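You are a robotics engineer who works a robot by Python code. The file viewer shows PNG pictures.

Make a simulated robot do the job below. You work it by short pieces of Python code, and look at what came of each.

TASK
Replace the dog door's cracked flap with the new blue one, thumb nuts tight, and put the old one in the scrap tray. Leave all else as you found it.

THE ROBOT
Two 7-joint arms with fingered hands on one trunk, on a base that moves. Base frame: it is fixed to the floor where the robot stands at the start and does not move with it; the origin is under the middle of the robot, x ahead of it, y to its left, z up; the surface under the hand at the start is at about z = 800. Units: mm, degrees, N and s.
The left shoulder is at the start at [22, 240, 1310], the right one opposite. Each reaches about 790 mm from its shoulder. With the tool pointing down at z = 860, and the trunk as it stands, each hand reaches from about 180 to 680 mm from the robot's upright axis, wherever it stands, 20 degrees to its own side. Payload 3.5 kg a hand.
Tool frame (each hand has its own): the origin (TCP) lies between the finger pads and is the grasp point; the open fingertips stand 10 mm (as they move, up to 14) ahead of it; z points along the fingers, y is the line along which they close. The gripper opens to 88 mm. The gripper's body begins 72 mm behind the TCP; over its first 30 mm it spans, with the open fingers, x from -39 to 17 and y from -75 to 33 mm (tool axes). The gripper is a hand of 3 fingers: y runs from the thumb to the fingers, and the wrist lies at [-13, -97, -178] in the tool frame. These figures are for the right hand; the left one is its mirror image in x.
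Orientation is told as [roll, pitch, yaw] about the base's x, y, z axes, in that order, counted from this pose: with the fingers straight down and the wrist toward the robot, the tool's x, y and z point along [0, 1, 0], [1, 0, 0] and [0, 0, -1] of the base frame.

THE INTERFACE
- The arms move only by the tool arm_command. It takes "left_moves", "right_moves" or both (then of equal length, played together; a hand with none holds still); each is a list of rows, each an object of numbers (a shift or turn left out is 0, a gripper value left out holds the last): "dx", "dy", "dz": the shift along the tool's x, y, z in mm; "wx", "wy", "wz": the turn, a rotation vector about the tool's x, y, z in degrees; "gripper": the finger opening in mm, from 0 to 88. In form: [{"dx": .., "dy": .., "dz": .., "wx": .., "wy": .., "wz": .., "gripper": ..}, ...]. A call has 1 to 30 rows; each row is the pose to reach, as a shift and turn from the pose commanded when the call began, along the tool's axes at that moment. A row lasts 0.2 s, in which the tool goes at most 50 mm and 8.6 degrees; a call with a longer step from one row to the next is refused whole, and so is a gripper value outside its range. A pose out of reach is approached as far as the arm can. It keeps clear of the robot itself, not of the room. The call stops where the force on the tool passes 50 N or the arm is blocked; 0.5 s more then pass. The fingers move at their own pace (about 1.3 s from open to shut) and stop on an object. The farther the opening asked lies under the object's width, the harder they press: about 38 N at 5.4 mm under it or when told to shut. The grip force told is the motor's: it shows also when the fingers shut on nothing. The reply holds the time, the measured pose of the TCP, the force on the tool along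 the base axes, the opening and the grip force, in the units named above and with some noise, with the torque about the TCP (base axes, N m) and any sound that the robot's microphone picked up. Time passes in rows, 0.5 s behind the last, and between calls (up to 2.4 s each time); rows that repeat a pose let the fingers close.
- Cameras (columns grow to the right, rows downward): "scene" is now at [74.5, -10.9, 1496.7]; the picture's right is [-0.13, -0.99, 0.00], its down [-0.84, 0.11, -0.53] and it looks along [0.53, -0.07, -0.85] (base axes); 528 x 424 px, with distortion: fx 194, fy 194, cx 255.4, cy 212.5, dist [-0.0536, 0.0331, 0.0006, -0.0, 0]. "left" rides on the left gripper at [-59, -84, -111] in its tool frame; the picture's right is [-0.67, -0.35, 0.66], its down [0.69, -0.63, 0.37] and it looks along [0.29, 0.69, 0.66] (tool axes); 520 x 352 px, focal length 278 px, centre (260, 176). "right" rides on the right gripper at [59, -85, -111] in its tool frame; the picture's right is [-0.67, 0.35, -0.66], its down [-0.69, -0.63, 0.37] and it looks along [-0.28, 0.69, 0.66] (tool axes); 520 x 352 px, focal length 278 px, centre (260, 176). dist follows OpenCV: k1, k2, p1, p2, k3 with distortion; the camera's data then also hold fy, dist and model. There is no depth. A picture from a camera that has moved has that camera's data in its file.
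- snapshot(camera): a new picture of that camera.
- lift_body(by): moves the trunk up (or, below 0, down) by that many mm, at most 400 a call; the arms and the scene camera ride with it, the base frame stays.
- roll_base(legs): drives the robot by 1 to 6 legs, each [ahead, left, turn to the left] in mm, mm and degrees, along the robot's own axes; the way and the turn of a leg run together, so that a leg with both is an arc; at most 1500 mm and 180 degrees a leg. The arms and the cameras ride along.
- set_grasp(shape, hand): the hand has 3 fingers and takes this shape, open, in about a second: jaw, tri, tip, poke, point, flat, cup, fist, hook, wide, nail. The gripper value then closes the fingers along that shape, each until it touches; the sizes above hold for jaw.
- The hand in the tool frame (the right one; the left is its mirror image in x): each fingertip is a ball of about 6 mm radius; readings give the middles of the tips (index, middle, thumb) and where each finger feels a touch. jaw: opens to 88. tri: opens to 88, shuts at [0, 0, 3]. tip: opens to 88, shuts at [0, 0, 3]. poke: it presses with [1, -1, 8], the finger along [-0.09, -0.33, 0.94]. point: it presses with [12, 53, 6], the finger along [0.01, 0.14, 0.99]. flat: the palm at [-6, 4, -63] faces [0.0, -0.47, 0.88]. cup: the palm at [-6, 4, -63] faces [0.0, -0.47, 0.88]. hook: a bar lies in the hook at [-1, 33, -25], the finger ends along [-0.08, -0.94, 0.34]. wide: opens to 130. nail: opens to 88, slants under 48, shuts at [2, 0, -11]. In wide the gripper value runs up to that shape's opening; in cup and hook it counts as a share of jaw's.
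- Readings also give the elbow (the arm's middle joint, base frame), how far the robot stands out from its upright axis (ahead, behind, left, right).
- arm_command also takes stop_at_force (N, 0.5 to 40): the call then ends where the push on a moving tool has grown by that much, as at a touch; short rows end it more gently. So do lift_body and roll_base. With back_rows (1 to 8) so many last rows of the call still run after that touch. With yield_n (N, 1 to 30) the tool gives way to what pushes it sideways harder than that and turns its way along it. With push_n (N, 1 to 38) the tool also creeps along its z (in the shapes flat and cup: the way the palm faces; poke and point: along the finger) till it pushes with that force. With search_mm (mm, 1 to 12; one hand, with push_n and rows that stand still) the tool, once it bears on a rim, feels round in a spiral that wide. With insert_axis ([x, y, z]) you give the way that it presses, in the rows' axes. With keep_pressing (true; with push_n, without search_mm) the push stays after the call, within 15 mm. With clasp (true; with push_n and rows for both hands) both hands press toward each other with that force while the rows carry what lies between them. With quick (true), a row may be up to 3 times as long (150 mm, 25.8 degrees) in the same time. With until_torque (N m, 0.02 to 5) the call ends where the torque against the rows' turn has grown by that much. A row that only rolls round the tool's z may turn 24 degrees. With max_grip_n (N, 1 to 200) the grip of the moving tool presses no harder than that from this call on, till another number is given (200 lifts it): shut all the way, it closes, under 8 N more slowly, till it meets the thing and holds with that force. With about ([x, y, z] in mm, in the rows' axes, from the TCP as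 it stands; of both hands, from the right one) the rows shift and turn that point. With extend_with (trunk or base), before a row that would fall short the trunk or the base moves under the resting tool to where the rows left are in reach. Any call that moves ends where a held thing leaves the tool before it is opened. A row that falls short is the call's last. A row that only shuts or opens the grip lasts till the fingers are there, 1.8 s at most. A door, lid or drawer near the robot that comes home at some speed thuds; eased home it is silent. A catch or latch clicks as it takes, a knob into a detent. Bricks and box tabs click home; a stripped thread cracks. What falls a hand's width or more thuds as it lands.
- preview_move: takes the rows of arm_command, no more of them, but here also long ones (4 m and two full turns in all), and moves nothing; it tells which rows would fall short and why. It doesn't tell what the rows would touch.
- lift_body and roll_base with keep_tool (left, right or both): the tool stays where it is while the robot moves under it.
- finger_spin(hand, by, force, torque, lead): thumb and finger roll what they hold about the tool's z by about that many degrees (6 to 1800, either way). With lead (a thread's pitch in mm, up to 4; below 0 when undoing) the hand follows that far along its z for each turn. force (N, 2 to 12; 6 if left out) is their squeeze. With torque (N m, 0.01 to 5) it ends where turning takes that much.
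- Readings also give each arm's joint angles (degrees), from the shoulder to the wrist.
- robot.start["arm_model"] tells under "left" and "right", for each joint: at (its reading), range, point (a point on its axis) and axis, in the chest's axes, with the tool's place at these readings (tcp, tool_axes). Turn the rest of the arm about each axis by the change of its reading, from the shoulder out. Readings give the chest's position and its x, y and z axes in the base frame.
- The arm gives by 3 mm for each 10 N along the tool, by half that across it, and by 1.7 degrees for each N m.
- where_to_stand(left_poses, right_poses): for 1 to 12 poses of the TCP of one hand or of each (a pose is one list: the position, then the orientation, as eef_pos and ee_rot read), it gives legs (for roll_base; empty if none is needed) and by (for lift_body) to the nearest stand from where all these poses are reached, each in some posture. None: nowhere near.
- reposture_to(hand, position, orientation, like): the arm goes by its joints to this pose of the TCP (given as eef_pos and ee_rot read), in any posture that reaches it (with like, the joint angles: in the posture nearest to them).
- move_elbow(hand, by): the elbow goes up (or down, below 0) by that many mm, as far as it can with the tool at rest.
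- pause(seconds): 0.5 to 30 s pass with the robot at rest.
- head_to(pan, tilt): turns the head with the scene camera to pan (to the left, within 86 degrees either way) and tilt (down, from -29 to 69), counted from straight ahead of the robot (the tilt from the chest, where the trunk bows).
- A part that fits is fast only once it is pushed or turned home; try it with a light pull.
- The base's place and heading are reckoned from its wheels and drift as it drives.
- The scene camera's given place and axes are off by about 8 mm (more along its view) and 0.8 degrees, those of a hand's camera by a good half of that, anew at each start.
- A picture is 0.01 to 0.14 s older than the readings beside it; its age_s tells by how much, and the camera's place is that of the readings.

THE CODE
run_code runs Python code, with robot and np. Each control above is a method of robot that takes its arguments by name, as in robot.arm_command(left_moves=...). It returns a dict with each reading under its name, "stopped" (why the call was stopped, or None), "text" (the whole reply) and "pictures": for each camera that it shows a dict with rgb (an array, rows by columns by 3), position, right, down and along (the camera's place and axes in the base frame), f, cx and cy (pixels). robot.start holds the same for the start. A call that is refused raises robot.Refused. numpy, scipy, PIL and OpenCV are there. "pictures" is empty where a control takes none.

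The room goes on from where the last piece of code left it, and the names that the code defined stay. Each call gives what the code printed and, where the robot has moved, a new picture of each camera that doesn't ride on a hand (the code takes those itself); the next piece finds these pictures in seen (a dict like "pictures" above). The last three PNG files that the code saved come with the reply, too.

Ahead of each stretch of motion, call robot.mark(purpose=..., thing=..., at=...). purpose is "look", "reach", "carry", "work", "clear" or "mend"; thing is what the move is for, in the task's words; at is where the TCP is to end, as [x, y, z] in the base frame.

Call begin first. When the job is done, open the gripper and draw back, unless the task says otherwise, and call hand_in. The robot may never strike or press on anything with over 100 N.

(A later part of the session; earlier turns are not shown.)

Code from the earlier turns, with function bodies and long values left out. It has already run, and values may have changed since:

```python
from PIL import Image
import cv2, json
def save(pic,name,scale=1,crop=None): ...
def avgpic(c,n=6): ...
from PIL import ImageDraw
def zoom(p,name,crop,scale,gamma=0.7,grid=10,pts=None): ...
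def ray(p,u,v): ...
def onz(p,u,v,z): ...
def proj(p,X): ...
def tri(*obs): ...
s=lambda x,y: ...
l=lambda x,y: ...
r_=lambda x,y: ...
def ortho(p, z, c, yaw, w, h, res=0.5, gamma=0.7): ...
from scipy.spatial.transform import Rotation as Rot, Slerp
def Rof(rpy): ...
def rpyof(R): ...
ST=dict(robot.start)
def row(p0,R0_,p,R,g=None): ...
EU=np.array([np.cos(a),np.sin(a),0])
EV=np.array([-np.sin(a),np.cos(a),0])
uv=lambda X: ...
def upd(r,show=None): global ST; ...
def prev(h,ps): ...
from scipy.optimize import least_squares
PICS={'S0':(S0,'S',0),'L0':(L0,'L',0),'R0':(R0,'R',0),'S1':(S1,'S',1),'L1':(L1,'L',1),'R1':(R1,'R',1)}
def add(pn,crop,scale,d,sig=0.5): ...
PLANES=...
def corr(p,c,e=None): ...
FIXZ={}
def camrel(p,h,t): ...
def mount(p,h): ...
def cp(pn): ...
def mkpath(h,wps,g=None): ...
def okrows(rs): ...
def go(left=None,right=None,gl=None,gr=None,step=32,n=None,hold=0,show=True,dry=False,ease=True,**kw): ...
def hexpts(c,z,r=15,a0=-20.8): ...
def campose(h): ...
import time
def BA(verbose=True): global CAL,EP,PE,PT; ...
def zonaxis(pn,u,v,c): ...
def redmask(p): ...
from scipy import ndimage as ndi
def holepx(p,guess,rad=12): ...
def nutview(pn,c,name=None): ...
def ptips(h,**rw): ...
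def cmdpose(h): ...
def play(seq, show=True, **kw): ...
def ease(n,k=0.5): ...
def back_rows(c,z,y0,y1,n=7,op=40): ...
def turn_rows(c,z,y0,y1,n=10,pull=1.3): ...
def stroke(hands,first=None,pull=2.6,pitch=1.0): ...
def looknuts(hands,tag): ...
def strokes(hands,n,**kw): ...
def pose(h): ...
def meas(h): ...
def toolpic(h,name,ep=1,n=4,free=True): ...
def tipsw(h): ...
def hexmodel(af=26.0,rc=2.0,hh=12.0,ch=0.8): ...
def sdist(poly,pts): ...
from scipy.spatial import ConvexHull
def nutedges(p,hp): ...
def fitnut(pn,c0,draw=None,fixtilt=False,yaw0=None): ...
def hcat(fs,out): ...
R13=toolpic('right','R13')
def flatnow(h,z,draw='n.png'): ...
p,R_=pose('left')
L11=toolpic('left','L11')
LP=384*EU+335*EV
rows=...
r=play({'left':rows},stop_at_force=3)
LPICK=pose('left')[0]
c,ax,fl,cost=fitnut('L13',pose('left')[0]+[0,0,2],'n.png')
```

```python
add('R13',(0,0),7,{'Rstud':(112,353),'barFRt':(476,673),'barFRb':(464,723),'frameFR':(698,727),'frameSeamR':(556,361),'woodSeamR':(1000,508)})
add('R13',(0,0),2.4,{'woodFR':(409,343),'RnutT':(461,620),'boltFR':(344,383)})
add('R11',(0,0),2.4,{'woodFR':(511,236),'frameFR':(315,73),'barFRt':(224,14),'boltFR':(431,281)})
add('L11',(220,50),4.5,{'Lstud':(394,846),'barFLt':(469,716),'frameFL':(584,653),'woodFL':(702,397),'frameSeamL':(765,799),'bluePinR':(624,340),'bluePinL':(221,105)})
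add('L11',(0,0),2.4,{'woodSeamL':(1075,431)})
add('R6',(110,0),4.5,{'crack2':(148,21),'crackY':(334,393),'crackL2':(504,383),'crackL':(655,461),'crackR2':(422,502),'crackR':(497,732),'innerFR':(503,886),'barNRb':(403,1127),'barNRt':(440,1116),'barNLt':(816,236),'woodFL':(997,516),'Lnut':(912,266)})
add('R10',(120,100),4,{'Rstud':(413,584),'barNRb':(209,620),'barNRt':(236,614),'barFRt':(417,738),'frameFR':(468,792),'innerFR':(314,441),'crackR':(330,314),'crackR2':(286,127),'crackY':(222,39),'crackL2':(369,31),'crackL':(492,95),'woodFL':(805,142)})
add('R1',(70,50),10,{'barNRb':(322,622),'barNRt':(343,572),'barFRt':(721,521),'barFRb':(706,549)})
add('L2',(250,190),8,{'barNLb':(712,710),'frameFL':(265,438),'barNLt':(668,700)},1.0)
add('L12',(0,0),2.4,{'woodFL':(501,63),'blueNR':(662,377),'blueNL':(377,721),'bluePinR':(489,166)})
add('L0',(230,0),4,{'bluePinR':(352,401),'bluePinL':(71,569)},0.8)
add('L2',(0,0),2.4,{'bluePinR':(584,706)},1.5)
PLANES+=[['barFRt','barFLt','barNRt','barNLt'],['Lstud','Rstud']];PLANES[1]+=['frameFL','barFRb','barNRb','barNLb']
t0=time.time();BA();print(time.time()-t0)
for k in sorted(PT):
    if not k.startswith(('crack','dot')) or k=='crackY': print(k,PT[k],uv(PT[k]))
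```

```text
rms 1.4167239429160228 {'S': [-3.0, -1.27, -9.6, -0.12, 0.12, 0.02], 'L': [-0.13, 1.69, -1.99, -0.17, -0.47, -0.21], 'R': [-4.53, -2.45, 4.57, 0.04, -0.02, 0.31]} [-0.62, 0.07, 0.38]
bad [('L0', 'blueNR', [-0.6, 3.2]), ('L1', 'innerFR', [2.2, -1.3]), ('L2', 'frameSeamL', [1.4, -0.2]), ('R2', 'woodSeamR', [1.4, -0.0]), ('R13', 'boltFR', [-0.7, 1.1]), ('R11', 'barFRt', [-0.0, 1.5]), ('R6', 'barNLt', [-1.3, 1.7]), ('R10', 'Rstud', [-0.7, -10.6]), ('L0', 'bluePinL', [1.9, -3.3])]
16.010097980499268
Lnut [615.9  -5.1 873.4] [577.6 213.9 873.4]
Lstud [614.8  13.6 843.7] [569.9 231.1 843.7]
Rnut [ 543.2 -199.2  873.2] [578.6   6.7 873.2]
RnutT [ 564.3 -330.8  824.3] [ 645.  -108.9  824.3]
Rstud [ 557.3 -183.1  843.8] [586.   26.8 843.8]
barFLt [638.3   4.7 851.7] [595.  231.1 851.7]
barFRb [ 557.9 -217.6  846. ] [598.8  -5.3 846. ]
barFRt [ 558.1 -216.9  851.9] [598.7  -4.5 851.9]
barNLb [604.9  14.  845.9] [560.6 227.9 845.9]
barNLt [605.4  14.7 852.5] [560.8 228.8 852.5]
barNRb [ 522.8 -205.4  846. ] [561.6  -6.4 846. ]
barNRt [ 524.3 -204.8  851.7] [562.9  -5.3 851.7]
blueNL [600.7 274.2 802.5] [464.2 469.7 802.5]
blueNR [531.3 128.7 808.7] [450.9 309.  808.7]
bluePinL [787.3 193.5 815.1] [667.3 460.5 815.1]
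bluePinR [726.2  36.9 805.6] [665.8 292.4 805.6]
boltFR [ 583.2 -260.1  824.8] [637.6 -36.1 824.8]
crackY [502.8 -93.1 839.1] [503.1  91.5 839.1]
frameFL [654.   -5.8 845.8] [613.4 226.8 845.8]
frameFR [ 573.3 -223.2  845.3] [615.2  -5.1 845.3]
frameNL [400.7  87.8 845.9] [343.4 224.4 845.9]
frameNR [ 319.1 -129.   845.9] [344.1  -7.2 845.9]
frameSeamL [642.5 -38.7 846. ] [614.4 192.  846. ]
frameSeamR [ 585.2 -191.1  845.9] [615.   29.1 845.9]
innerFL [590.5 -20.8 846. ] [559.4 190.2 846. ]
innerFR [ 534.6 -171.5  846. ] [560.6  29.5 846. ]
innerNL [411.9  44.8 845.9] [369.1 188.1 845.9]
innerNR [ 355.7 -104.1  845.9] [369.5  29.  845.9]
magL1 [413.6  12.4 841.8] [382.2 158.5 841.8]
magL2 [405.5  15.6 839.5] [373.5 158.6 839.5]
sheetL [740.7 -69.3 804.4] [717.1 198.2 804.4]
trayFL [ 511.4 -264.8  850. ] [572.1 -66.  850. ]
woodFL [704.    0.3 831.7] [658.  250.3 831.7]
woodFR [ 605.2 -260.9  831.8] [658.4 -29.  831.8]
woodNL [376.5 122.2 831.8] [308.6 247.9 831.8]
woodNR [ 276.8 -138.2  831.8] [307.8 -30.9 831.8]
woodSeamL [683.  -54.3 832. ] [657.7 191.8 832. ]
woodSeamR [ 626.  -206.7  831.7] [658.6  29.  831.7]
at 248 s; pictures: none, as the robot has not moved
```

```python
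PT['Lstud']=PT['Lnut']-[0,0,4];PT['Rstud']=PT['Rnut']-[0,0,4];PT['RnutT']=np.array([568,-333.5,816.]);PT['blueNR']=onz(cp('L12'),662/2.4-.5,377/2.4-.5,803);PT['bluePinL']=onz(cp('L11'),220+221/4.5-.5,50+105/4.5-.5,805)
FIXZ['RnutT']=(816.5,1.0)
BA();BA()
for k in sorted(PT):
    if not k.startswith(('crack','dot')) or k=='crackY': print(k,PT[k],uv(PT[k]))
```

```text
rms 0.640774961822262 {'S': [-2.75, -1.18, -9.61, -0.1, 0.1, 0.06], 'L': [0.17, 1.75, -2.0, -0.1, -0.55, -0.15], 'R': [-4.42, -2.29, 3.85, 0.09, -0.01, 0.36]} [-0.66, -0.21, 0.4]
bad [('L1', 'innerFR', [2.2, -1.6]), ('R1', 'barFRb', [-1.4, 0.5])]
rms 0.6407750104556419 {'S': [-2.75, -1.18, -9.61, -0.1, 0.1, 0.06], 'L': [0.17, 1.75, -2.0, -0.1, -0.55, -0.15], 'R': [-4.42, -2.29, 3.85, 0.09, -0.01, 0.36]} [-0.66, -0.21, 0.4]
bad [('L1', 'innerFR', [2.2, -1.6]), ('R1', 'barFRb', [-1.4, 0.5])]
Lnut [615.5  -5.4 874.1] [577.3 213.5 874.1]
Lstud [616.2  -4.3 869.2] [577.6 214.8 869.2]
Rnut [ 543.  -199.3  873.7] [578.4   6.5 873.7]
RnutT [ 567.7 -332.9  816.5] [ 648.9 -109.6  816.5]
Rstud [ 543.2 -199.5  869.2] [578.6   6.4 869.2]
barFLt [638.1   1.8 855.8] [595.9 228.3 855.8]
barFRb [ 556.9 -217.4  846.8] [597.8  -5.5 846.8]
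barFRt [ 555.1 -218.3  855.8] [596.4  -7.  855.8]
barNLb [604.6  13.6 846.7] [560.4 227.4 846.7]
barNLt [604.   13.8 855.9] [559.7 227.4 855.9]
barNRb [ 522.4 -205.7  846.8] [561.4  -6.8 846.8]
barNRt [ 522.  -206.2  855.8] [561.2  -7.4 855.8]
blueNL [601.1 274.3 802.8] [464.5 469.9 802.8]
blueNR [539.9 126.4 801.4] [459.8 309.9 801.4]
bluePinL [794.2 203.9 807.7] [670.  472.6 807.7]
bluePinR [726.4  36.6 805.9] [666.  292.2 805.9]
boltFR [ 586.  -258.9  821.2] [639.7 -33.9 821.2]
crackY [502.6 -93.2 839.5] [503.   91.4 839.5]
frameFL [654.   -6.3 846.5] [613.6 226.3 846.5]
frameFR [ 572.1 -223.2  846.6] [614.1  -5.5 846.6]
frameNL [400.6  87.5 846.7] [343.5 224.  846.7]
frameNR [ 318.9 -128.9  846.7] [343.9  -7.3 846.7]
frameSeamL [642.5 -39.  846.7] [614.5 191.7 846.7]
frameSeamR [ 584.5 -190.7  846.6] [614.2  29.3 846.6]
innerFL [590.2 -21.  846.8] [559.2 190.  846.8]
innerFR [ 534.3 -171.7  846.6] [560.4  29.2 846.6]
innerNL [411.8  44.5 846.7] [369.1 187.9 846.7]
innerNR [ 355.5 -104.1  846.7] [369.3  28.9 846.7]
magL1 [413.6  12.3 842.2] [382.3 158.3 842.2]
magL2 [405.5  15.4 839.9] [373.6 158.4 839.9]
sheetL [740.4 -69.5 805.3] [716.8 197.9 805.3]
trayFL [ 505.1 -265.2  859.9] [566.4 -68.6 859.9]
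woodFL [704.    0.1 832.3] [658.  250.1 832.3]
woodFR [ 604.5 -260.7  832.6] [657.7 -29.  832.6]
woodNL [376.6 121.8 832.5] [308.8 247.6 832.5]
woodNR [ 276.7 -138.1  832.5] [307.7 -30.9 832.5]
woodSeamL [682.7 -54.6 832.6] [657.6 191.5 832.6]
woodSeamR [ 625.3 -206.5  832.5] [657.9  29.1 832.5]
at 248 s; pictures: none, as the robot has not moved
```

```python
def W(u,v,z): return u*EU+v*EV+np.array([0,0,z])
DY=-20.5
BC=W(578.2,110.4,0)
p=LPICK
robot.mark(purpose='clear',thing='left thumb nut',at=[float(x) for x in W(395,310,900)])
r=play({'left':[(p,[0,0,-30],44)]+[(p+[0,0,20],[0,0,-30],44)]+[(q,[0,0,y],50) for q,y in [(W(386,332,862),-27),(W(391,320,888),-23),(W(395,310,900),DY)]]})
robot.mark(purpose='reach',thing='clamp bar',at=[float(BC[0]),float(BC[1]),856])
upd(robot.set_grasp(shape='jaw',hand='right'))
r=go(right=[[*W(610,0,912),-5],[BC[0],BC[1],880,DY]],gr=52)
R14=toolpic('right','R14');L14=toolpic('left','L14')
zoom(R14,'r.png',(0,0,520,352),2.4,grid=20,pts=[proj(cp('R14'),t) for t in [PT[k] for k in PT]+tipsw('right')])
zoom(L14,'l.png',(0,0,520,352),2.4,grid=20,pts=[proj(cp('L14'),t) for t in [PT[k] for k in PT]+[LPICK+[0,0,2]]])
print(uv(np.array(ST['left_elbow'])),uv(np.array(ST['right_elbow'])))
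```

```text
time_s: 249.9 | left_eef_pos: [478.4, 149.6, 899.8] | left_ee_rot: [-0.2, 0.1, -20.4] | left_ft_force: [0.2, 0.4, -0.7] | left_wrist_torque: [0.0, -0.03, -0.02] | left_opening: 51.5 | left_gripper_force: 0.1 | left_shape: tip | left_fingertips: [[1.3, 30.5, 4.0], [7.4, -3.4, -41.8], [0.1, -32.6, 1.8]] | left joints allow a turn about the tool's z of: [30.0, -50.0]
time_s: 253.7 | right_eef_pos: [578.8, -102.5, 879.7] | right_ee_rot: [-0.1, 0.2, -20.6] | right_ft_force: [1.3, -0.5, -1.0] | right_wrist_torque: [0.02, 0.01, 0.03] | right_opening: 51.6 | right_gripper_force: 0.0 | right_shape: jaw | right_fingertips: [[4.7, 32.7, 3.8], [-8.9, 32.3, 3.5], [-0.3, -32.3, 1.6]] | right joints allow a turn about the tool's z of: [50.0, -100.0]
[ 120.7  530.5 1163.8] [ 377.8 -168.1 1109.9]
at 254 s; pictures: scene, r.png, l.png
```

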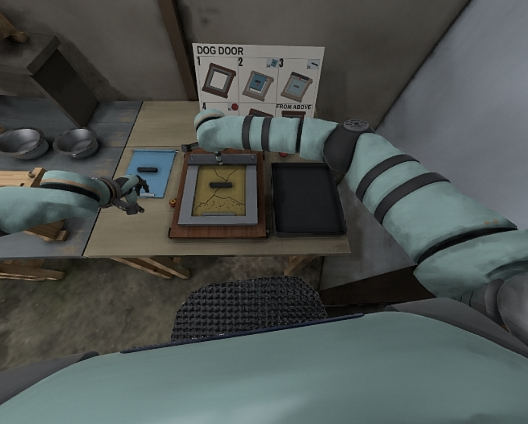

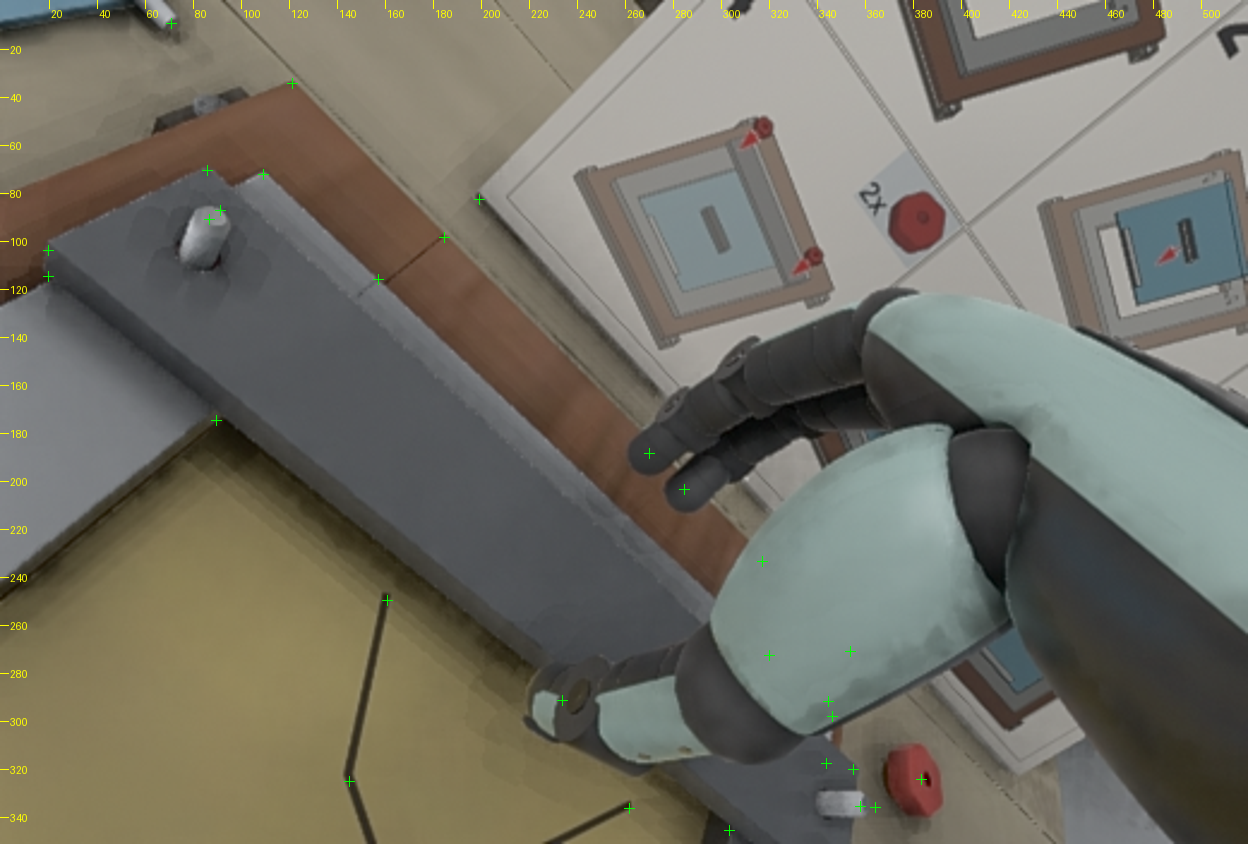

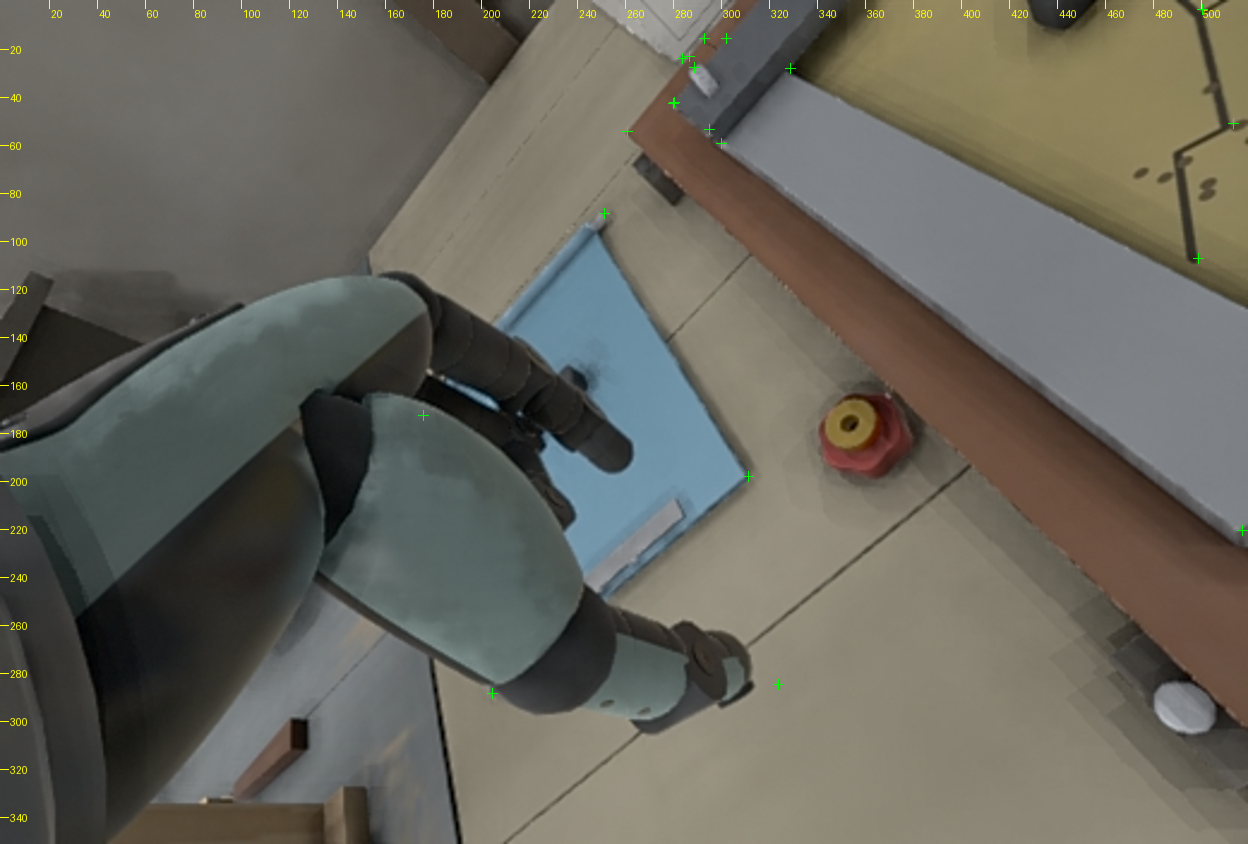

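```python
rows=[([BC[0],BC[1],z],[0,0,DY],50) for z in [873,866,861,858.5,856.5,854.5,852.5]]
r=play({'right':rows},stop_at_force=4)
print(pose('right')[0])
R15=toolpic('right','R15',free=False)
zoom(R15,'r.png',(0,0,520,352),2.4,grid=20,pts=[proj(cp('R15'),t) for t in [PT[k] for k in PT]+tipsw('right')])
zoom(L14,'l.png',(320,140,410,220),10,grid=10)
```

```text
STOPPED: stopped in row 7 (right hand): the force on the tool changed by as much as was asked; the commanded pose now lies on the row's line, as far along as the tool got
time_s: 256.0 | right_eef_pos: [582.1, -102.7, 857.2] | right_ee_rot: [-0.1, 0.1, -20.6] | right_ft_force: [-0.3, 0.5, -0.2] | right_wrist_torque: [-0.01, -0.02, -0.02] | right_opening: 49.9 | right_gripper_force: 0.1 | right_shape: jaw | right_fingertips: [[5.4, 30.8, 3.8], [-9.1, 30.7, 2.9], [-0.3, -32.3, 1.6]] | right_touch: [-, [-6.1, 30.4, 10.1], -] | right joints allow a turn about the tool's z of: [40.0, -90.0] | stopped in row 7 (right hand): the force on the tool changed by as much as was asked; the commanded pose now lies on the row's line, as far along as the tool got
[ 580.  -102.3  855.9]
at 256 s; pictures: scene, r.png, l.png
```

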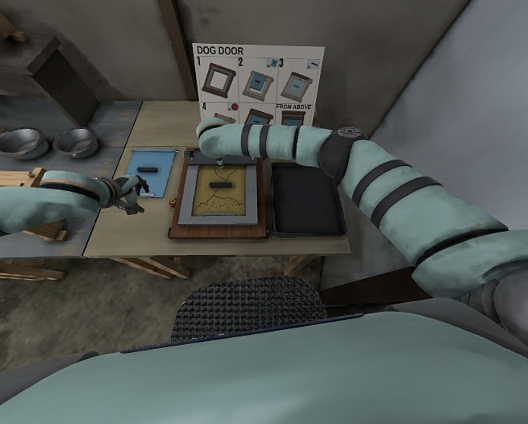

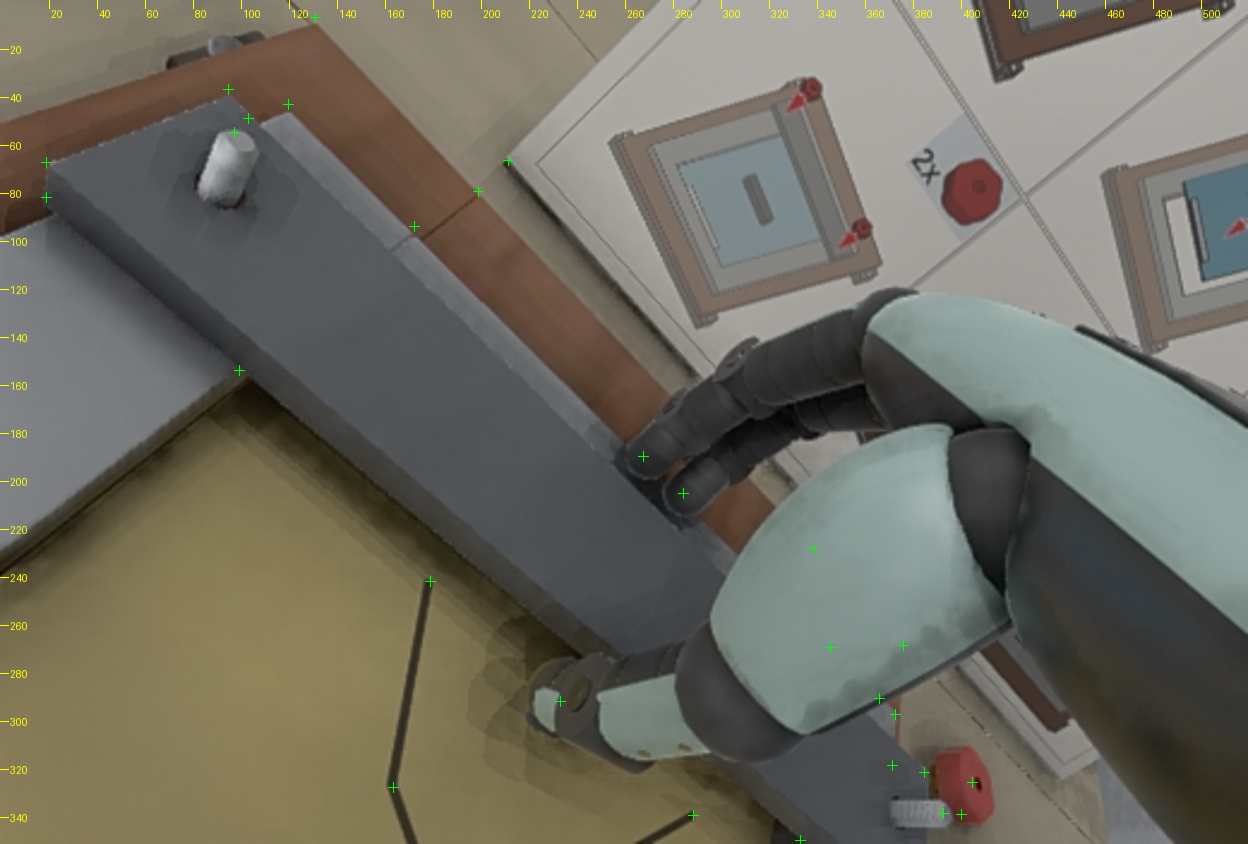

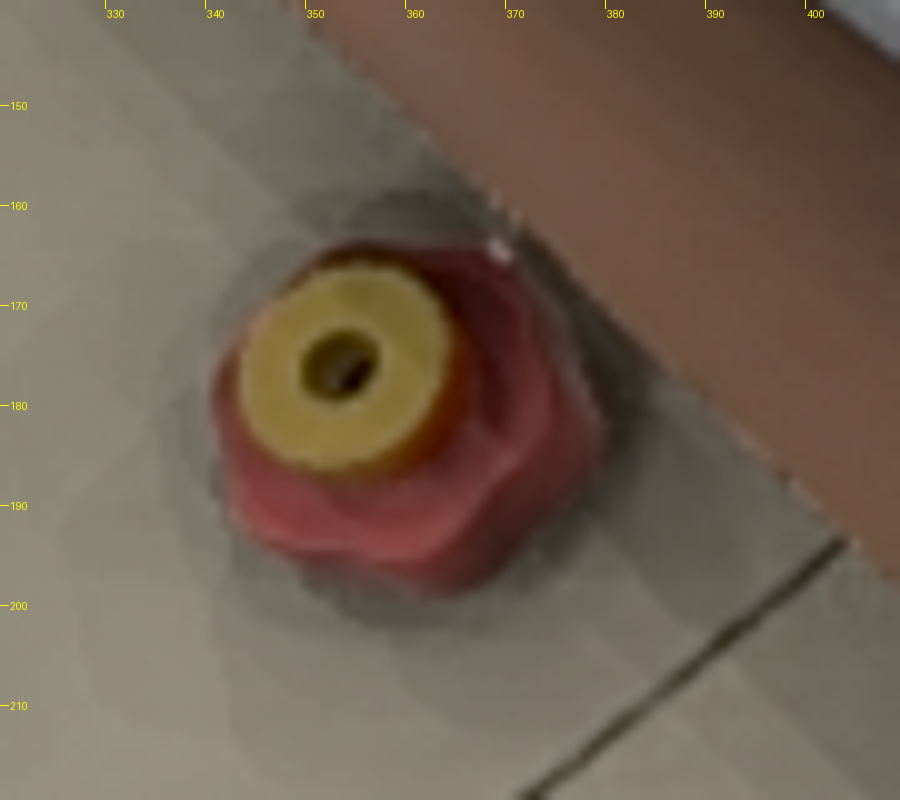

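```python
def grip(h,g,n=2,**kw):
    r=robot.arm_command(**{h+'_moves':[{'gripper':float(g)}]*n},**kw);return upd(r,h)
r=grip('right',0,n=1,max_grip_n=26)
BARPOSE=pose('right');print(BARPOSE[0],rpyof(BARPOSE[1]))
R16=toolpic('right','R16',free=False)
zoom(R16,'r.png',(0,0,520,352),2.4,grid=20,pts=[proj(cp('R16'),t) for t in [PT[k] for k in PT]+tipsw('right')])
```

```text
time_s: 257.3 | right_eef_pos: [582.2, -102.7, 857.0] | right_ee_rot: [-0.1, 0.2, -20.6] | right_ft_force: [-1.0, 0.8, 0.5] | right_mean force: [0.48, -0.57, 0.64] | right_wrist_torque: [0.01, -0.02, 0.0] | right_opening: 29.8 | right_gripper_force: 26.1 | right_shape: jaw | right_fingertips: [[3.5, 19.9, 2.3], [-10.1, 21.4, 3.7], [0.0, -22.2, 2.5]] | right_touch: [[4.4, 16.8, 4.8], [-10.1, 17.3, 2.4], [0.1, -19.3, 1.5]] | right joints allow a turn about the tool's z of: [40.0, -90.0]
[ 579.9 -102.2  856.2] [ -0.1  -0.  -20.4]
at 257 s; pictures: scene, r.png
```

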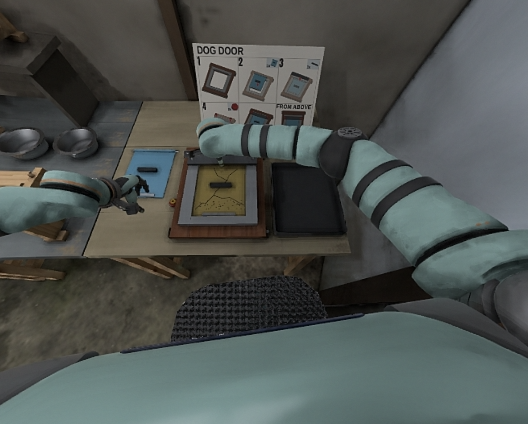

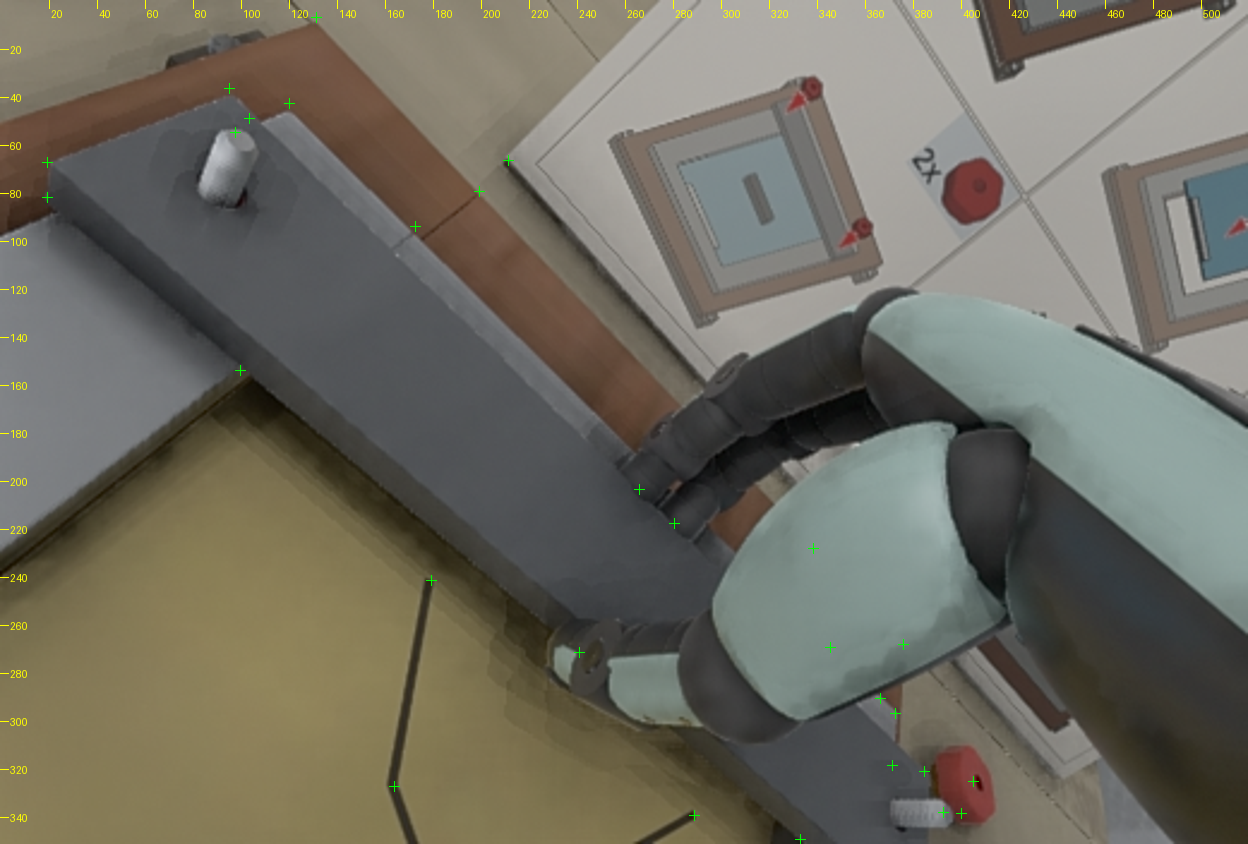

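```python
HOLD=W(600,-235,985)
robot.mark(purpose='carry',thing='clamp bar',at=[float(x) for x in HOLD])
r=robot.arm_command(right_moves=[{'dz':-z} for z in [3,7,12,17,23,30]],stop_at_force=10);upd(r,'right')
R17=toolpic('right','R17',free=False)
zoom(R17,'r.png',(0,0,520,352),2.4,grid=20,pts=[proj(cp('R17'),t) for t in [PT[k] for k in PT]+tipsw('right')])
L15=toolpic('left','L15');zoom(L15,'l.png',(240,0,440,120),6,grid=20)
```

```text
time_s: 259.0 | right_eef_pos: [581.1, -102.3, 888.0] | right_ee_rot: [-0.1, 0.2, -20.6] | right_ft_force: [-0.3, -0.1, -0.5] | right_wrist_torque: [-0.01, 0.01, 0.0] | right_opening: 25.3 | right_gripper_force: 26.1 | right_shape: jaw | right_fingertips: [[3.0, 20.5, 3.1], [-9.3, 20.6, 2.9], [0.1, -23.0, 2.7]] | right_touch: [[2.7, 15.9, 2.7], [-8.9, 16.6, 2.8], [0.1, -18.8, 3.6]] | right joints allow a turn about the tool's z of: [50.0, -100.0]
at 259 s; pictures: scene, r.png, l.png
```

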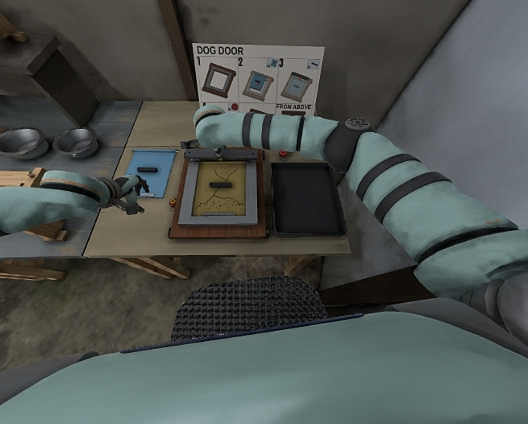

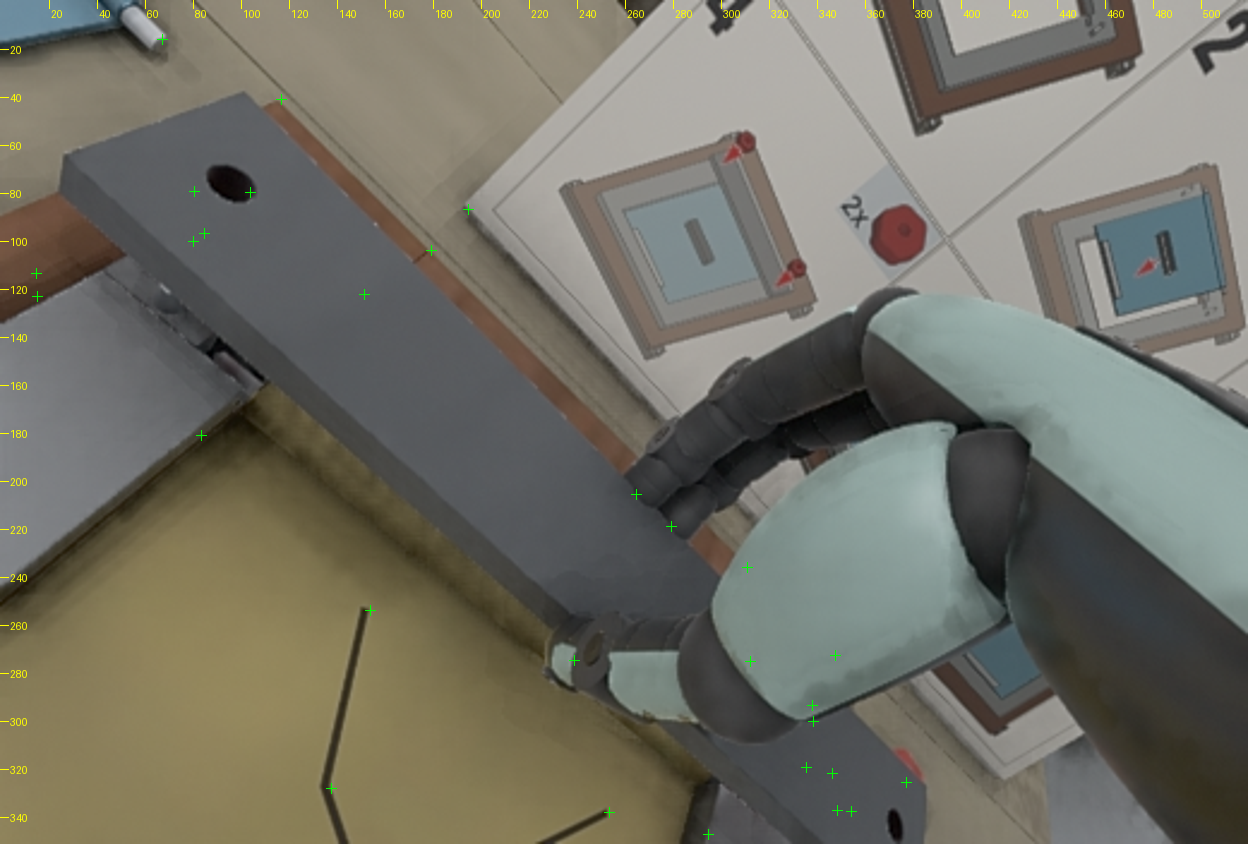

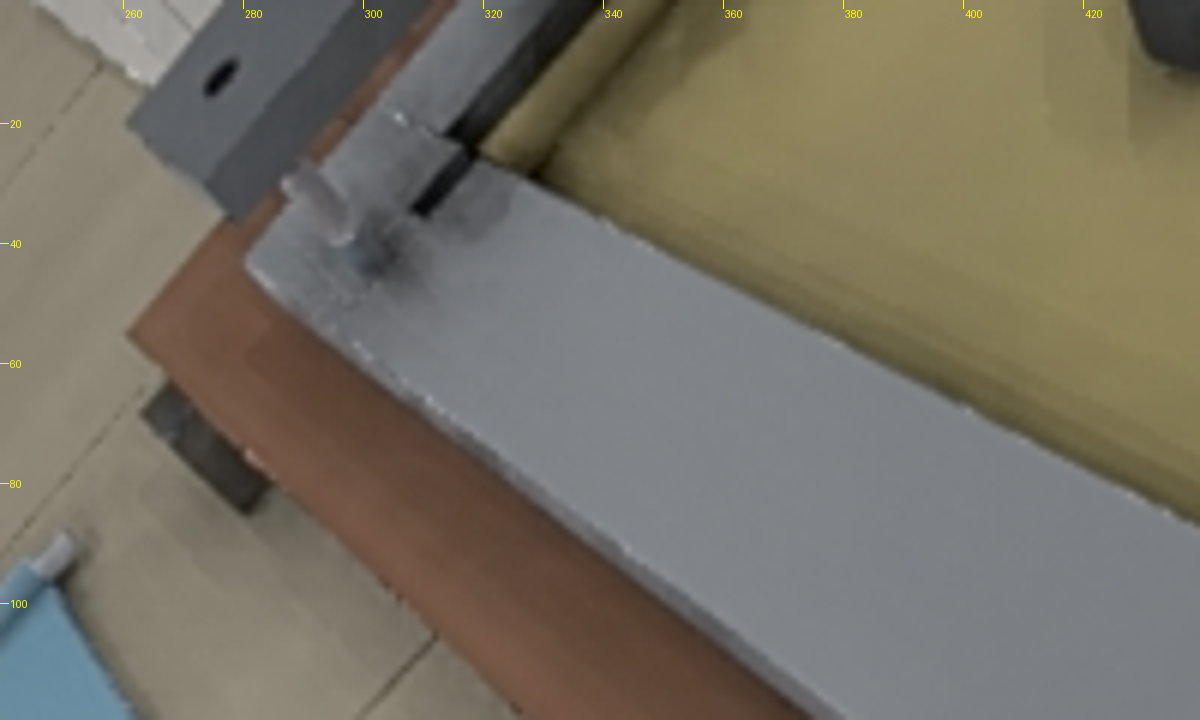

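```python
def boxpts(L_,Wd,H,r=2.5):
    sp=np.array([[np.cos(a)*np.cos(b),np.sin(a)*np.cos(b),np.sin(b)] for a in np.radians(np.arange(0,360,30)) for b in np.radians([-90,-60,-30,0,30,60,90])])*r
    C=np.array([[i*(Wd/2-r),j*(L_/2-r),H/2+k*(H/2-r)] for i in (-1,1) for j in (-1,1) for k in (-1,1)])
    return (C[:,None]+sp[None]).reshape(-1,3)
def darkedges(pn,X,half=70):
    p=cp(pn);a=np.asarray(p['rgb'],float);g=a[...,1];u,v=proj(p,X);K=4
    u0,v0=max(0,int(u)-half),max(0,int(v)-half);w=g[v0:int(v)+half,u0:int(u)+half]
    w=cv2.resize(w.astype(np.float32),None,fx=K,fy=K,interpolation=cv2.INTER_CUBIC);iy,ix=int((v-v0+.5)*K),int((u-u0+.5)*K)
    lo=np.median(w[iy-4:iy+5,ix-4:ix+5]);rr=int(K*p['f']*16/np.linalg.norm(X-p['position']));hi=np.percentile(w[max(0,iy-rr):iy+rr,max(0,ix-rr):ix+rr],75)
    m=w<(lo*0.55+hi*0.45);m=ndi.binary_opening(m,iterations=max(2,rr//9));lab,_=ndi.label(m);m=lab==lab[iy,ix]
    c=max(cv2.findContours(m.astype(np.uint8),cv2.RETR_EXTERNAL,cv2.CHAIN_APPROX_NONE)[0],key=len)[:,0];c=c[::max(1,len(c)//60)]
    return (c+.5)/K-.5+[u0,v0]
def fithandle(pns,c0,yaw0,dims=None,draw='h.png'):
    E={pn:darkedges(pn,c0+[0,0,8]) for pn in pns}
    def mdl(x): return Rot.from_euler('z',x[3],degrees=True).apply(boxpts(*x[4:7],3))+x[:3]
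    def res(x):
        o=[]
        for pn in pns:
            q=proj(cp(pn),mdl(x)).T;o.append(sdist(q[ConvexHull(q).vertices],E[pn]))
        return np.r_[np.concatenate(o),(x[2]-c0[2])/0.15,(x[4:7]-(dims if dims is not None else [66,14,15]))/(0.05 if dims is not None else 5)]
    x=least_squares(res,np.r_[c0,yaw0,dims if dims is not None else [66,14,15]],loss='soft_l1').x
    ims=[]
    for pn in pns:
        q=proj(cp(pn),mdl(x)).T;c=q.mean(0);hw=int(np.ptp(q,axis=0).max()/2+8);cr=(int(c[0])-hw,int(c[1])-hw,int(c[0])+hw,int(c[1])+hw);sc=320/(2*hw)
        zoom(PICS[pn][0],'/tmp/a.png',cr,sc,grid=0);im=Image.open('/tmp/a.png').resize((320,320));d=ImageDraw.Draw(im);hq=q[ConvexHull(q).vertices]
        d.line([tuple(t) for t in (np.r_[hq,hq[:1]]+.5-cr[:2])*sc],fill=(0,255,0));ims.append(np.array(im))
    Image.fromarray(np.hstack(ims)).save(draw);return x
HO=fithandle(['L0','L1','R4','R6'],W(481,109,839.5),DY,draw='h1.png');print(HO,uv(HO[:3]))
HB=fithandle(['L0','L11','S2'],W(565,390,803),-23,dims=HO[4:7],draw='h2.png');print(HB,uv(HB[:3]))
Image.fromarray(ortho(cp('L0'),803,W(565,390,0),-20.8,260,280,0.3)).save('o.png')
```

```text
[487.5 -68.9 835.3 -20.5  69.1  13.2  17.3] [480.2 108.7 835.3]
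[668.1 152.4 802.7 -22.6  69.2  13.2  17.3] [570.4 379.7 802.7]
at 259 s; pictures: a.png, h2.png, o.png
```

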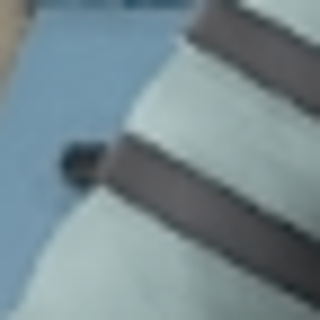

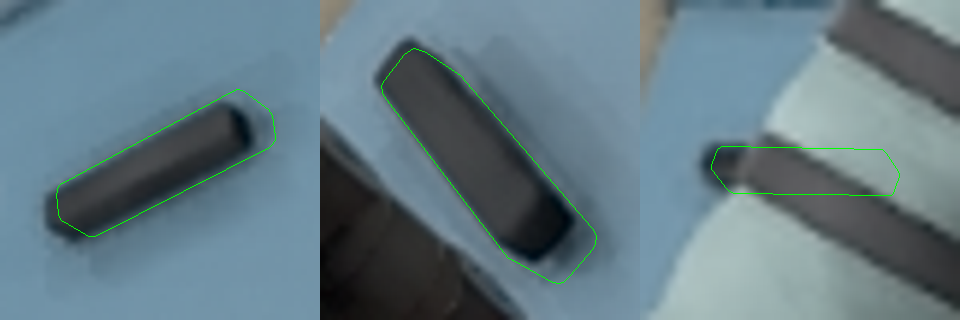

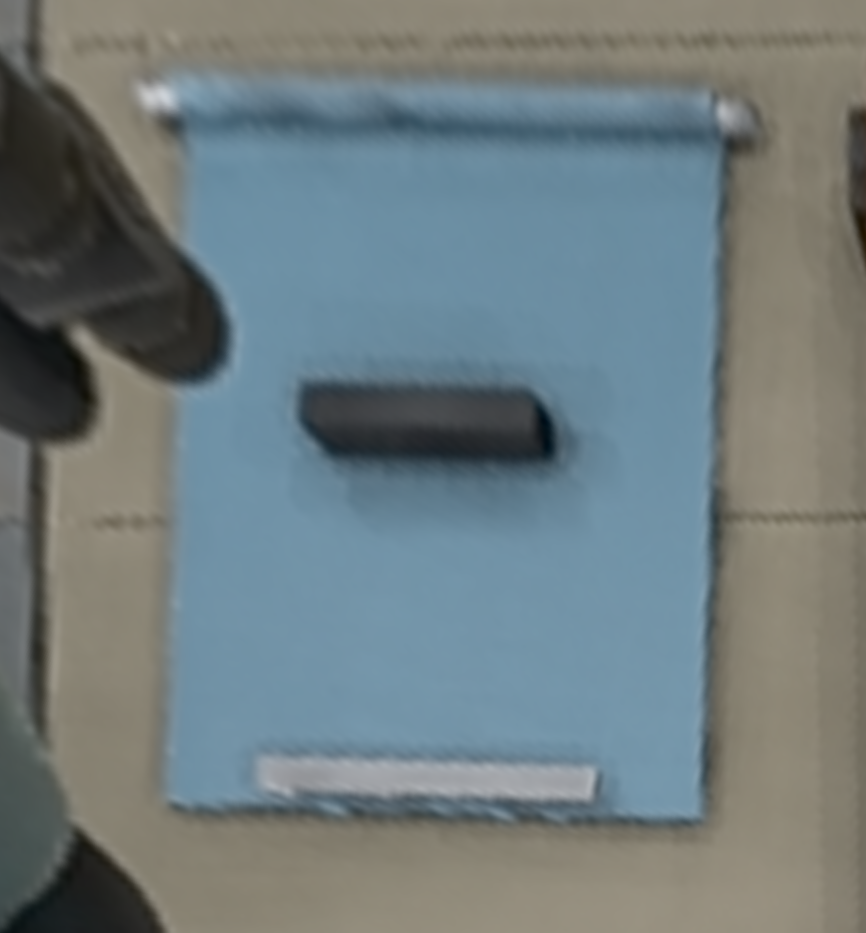

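```python
S3=toolpic('scene','S3')
HB=fithandle(['L0','L11'],W(565,388,802.5),-22.5,dims=np.array([69,13.2,14.]),draw='/tmp/h2.png');print(HB,uv(HB[:3]))
a=np.array(Image.open('h1.png'));b=np.array(Image.open('/tmp/h2.png'));Image.fromarray(np.vstack([a,np.hstack([b,b*0])])).save('h.png')
for nm,px in {'FL':(271,163),'FR':(330,163.5),'NL':(274,233),'NR':(346,233)}.items(): print(nm,uv(onz(cp('S1'),*px,825)))
Image.fromarray(ortho(cp('S1'),825,W(440,-170,0),-20.8,400,400,0.5)).save('o.png')
zoom(S3,'s.png',(110,130,360,260),5,grid=10)
go(right=[[*W(585,60,935),DY],[*HOLD,DY]],left=[[*W(480,109,885),DY]],dry=True)
prev('left',[[*W(480,109,852),0,0,DY],[*W(480,109,900),0,0,DY],[*W(445,-175,900),0,0,DY],[*W(445,-175,820),0,0,DY]])
```

```text
[670.2 157.7 802.8 -22.7  69.   13.2  14. ] [570.5 385.4 802.8]
FL [588.9 -63.2 825. ]
FR [ 588.3 -278.9  825. ]
NL [321.2 -58.9 825. ]
NR [ 319.2 -276.8  825. ]
12 every row is in reach
left fingertips at the last pose, as now bent (base frame): [[517.0, -78.0, 881.0], [487.0, -61.0, 924.0], [457.0, -57.0, 883.0]]
right fingertips at the last pose, as now bent (base frame): [[497.0, -437.0, 982.0], [493.0, -448.0, 982.0], [456.0, -425.0, 982.0]]
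left [np.float64(353.85370757480246), np.float64(-321.6170916409235), np.float64(820.0), 0, 0, -20.5] left hand would fall short: row 2, 3, 4 (row 2: the arm would meet the other arm; short by 14.0 mm and 0.0 degrees; another posture of the arm reaches the last pose; with extend_with the robot looks for a place from which the rows are in reach)
at 259 s; pictures: scene, h.png, o.png, s.png
```

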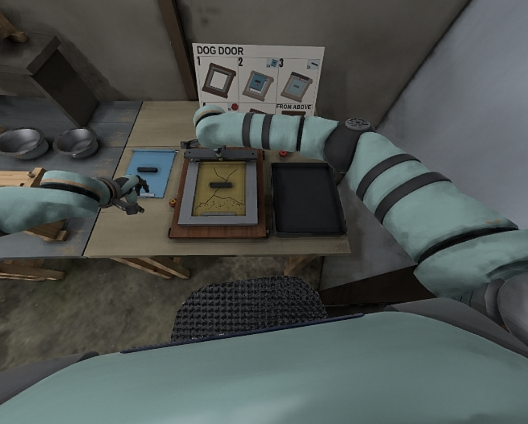

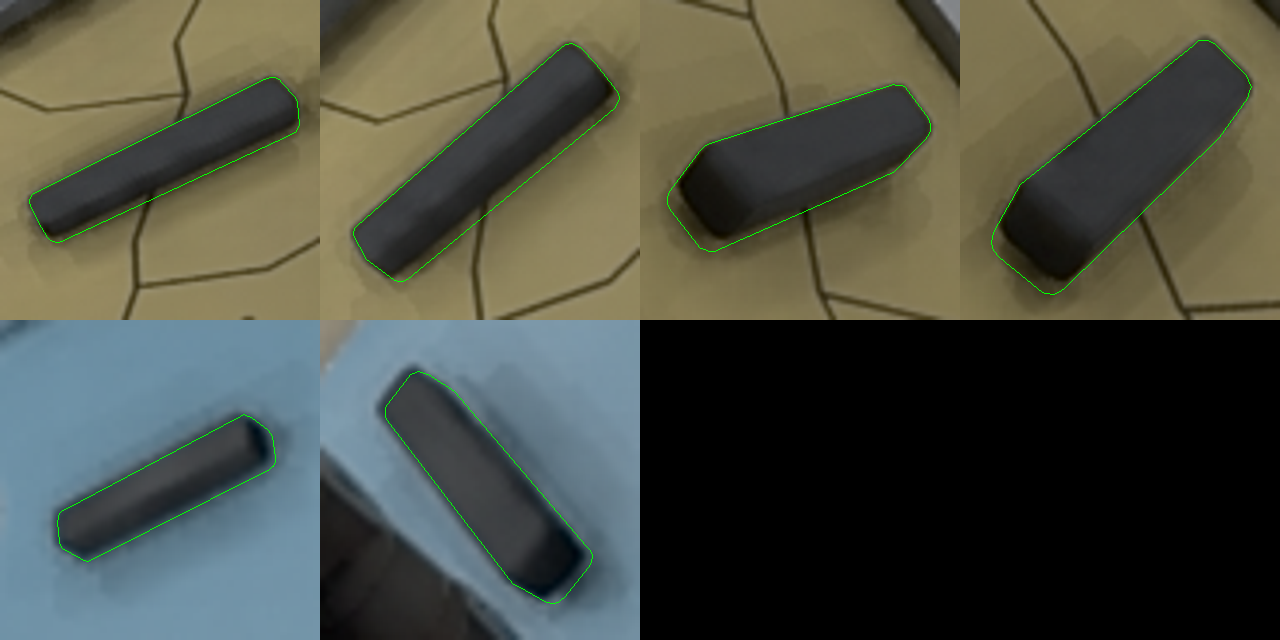

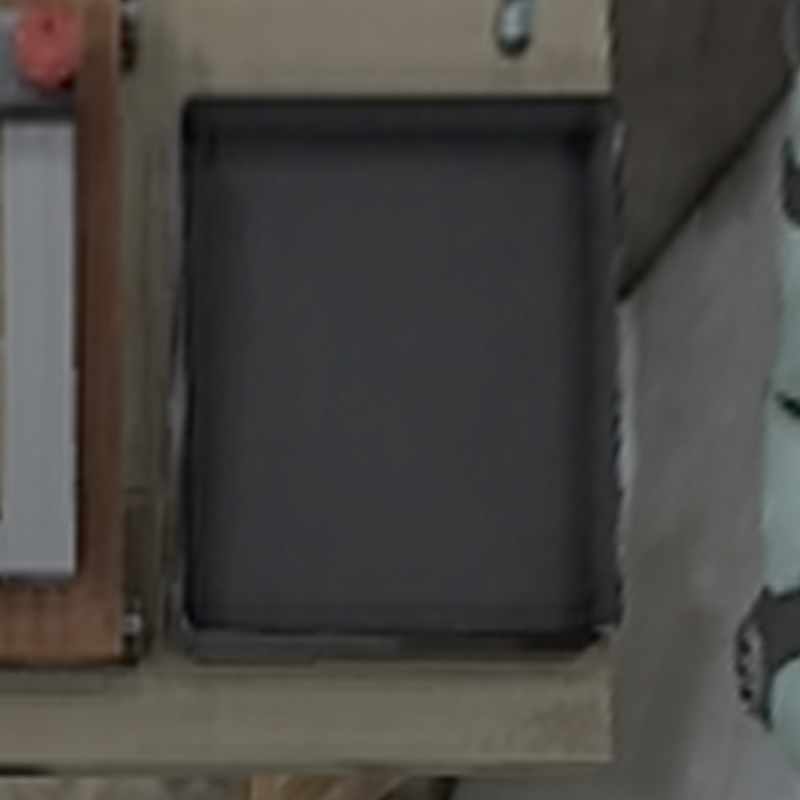

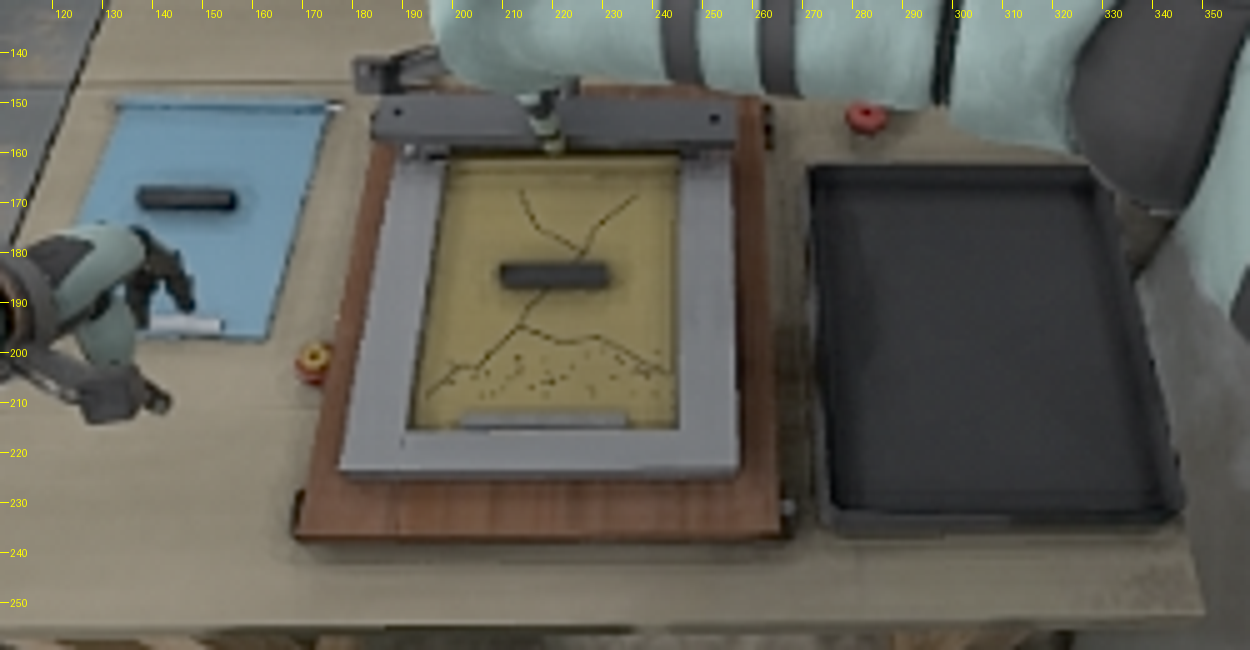

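```python
upd(robot.set_grasp(shape='jaw',hand='left'))
robot.mark(purpose='reach',thing='cracked flap',at=[float(HO[0]),float(HO[1]),850])
r=go(right=[[*W(585,60,935),DY],[*HOLD,DY]],left=[[*W(440,210,905),DY],[HO[0],HO[1],880,DY]],gl=36)
print(uv(np.array(ST['left_elbow'])),uv(np.array(ST['right_elbow'])))
L16=toolpic('left','L16');R18=toolpic('right','R18');S4=toolpic('scene','S4')
zoom(L16,'l.png',(0,0,520,352),2.4,grid=20,pts=[proj(cp('L16'),t) for t in [PT[k] for k in PT]+tipsw('left')])
zoom(R18,'r.png',(0,0,520,352),2.4,grid=20)
prev('left',[[*W(480,109,850),0,0,DY],[*W(480,109,900),0,0,DY],[*W(456,-170,900),0,0,DY],[*W(456,-170,815),0,0,DY]])
```

```text
STOPPED: stopped in row 12 (right hand): the arm was blocked (forearm on something outside); the commanded pose is now the measured one
time_s: 262.8 | left_eef_pos: [488.1, -44.5, 889.7] | left_ee_rot: [-0.1, 0.4, -20.3] | left_ft_force: [-0.9, -0.8, -0.1] | left_wrist_torque: [0.02, -0.02, 0.02] | left_opening: 36.4 | left_gripper_force: 0.2 | left_shape: jaw | left_fingertips: [[-5.4, 23.9, 2.4], [9.0, 24.3, 3.0], [-0.1, -23.8, 1.5]] | right_eef_pos: [497.2, -383.6, 985.8] | right_ee_rot: [0.3, 0.0, -20.4] | right_ft_force: [0.3, 0.2, -1.0] | right_wrist_torque: [0.0, 0.01, -0.01] | right_opening: 25.2 | right_gripper_force: 26.6 | right_shape: jaw | right_fingertips: [[3.0, 20.5, 3.1], [-9.3, 20.6, 2.9], [-0.9, -21.6, 2.0]] | right_touch: [[3.1, 16.5, 2.7], [-8.5, 17.2, 2.3], [-1.0, -19.5, 2.1]] | left joints allow a turn about the tool's z of: [300.0, -40.0] | right joints allow a turn about the tool's z of: [70.0, -130.0] | the right forearm leant on something, up to 38 N | stops so far: 1 | stopped in row 12 (right hand): the arm was blocked (forearm on something outside); the commanded pose is now the measured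 one
[ 269.5  407.8 1088.1] [ 315.8 -424.2 1176. ]
left [np.float64(365.91232482719926), np.float64(-320.84913984543294), np.float64(815.0), 0, 0, -20.5] every row is in reach
at 263 s; pictures: scene, l.png, r.png
```

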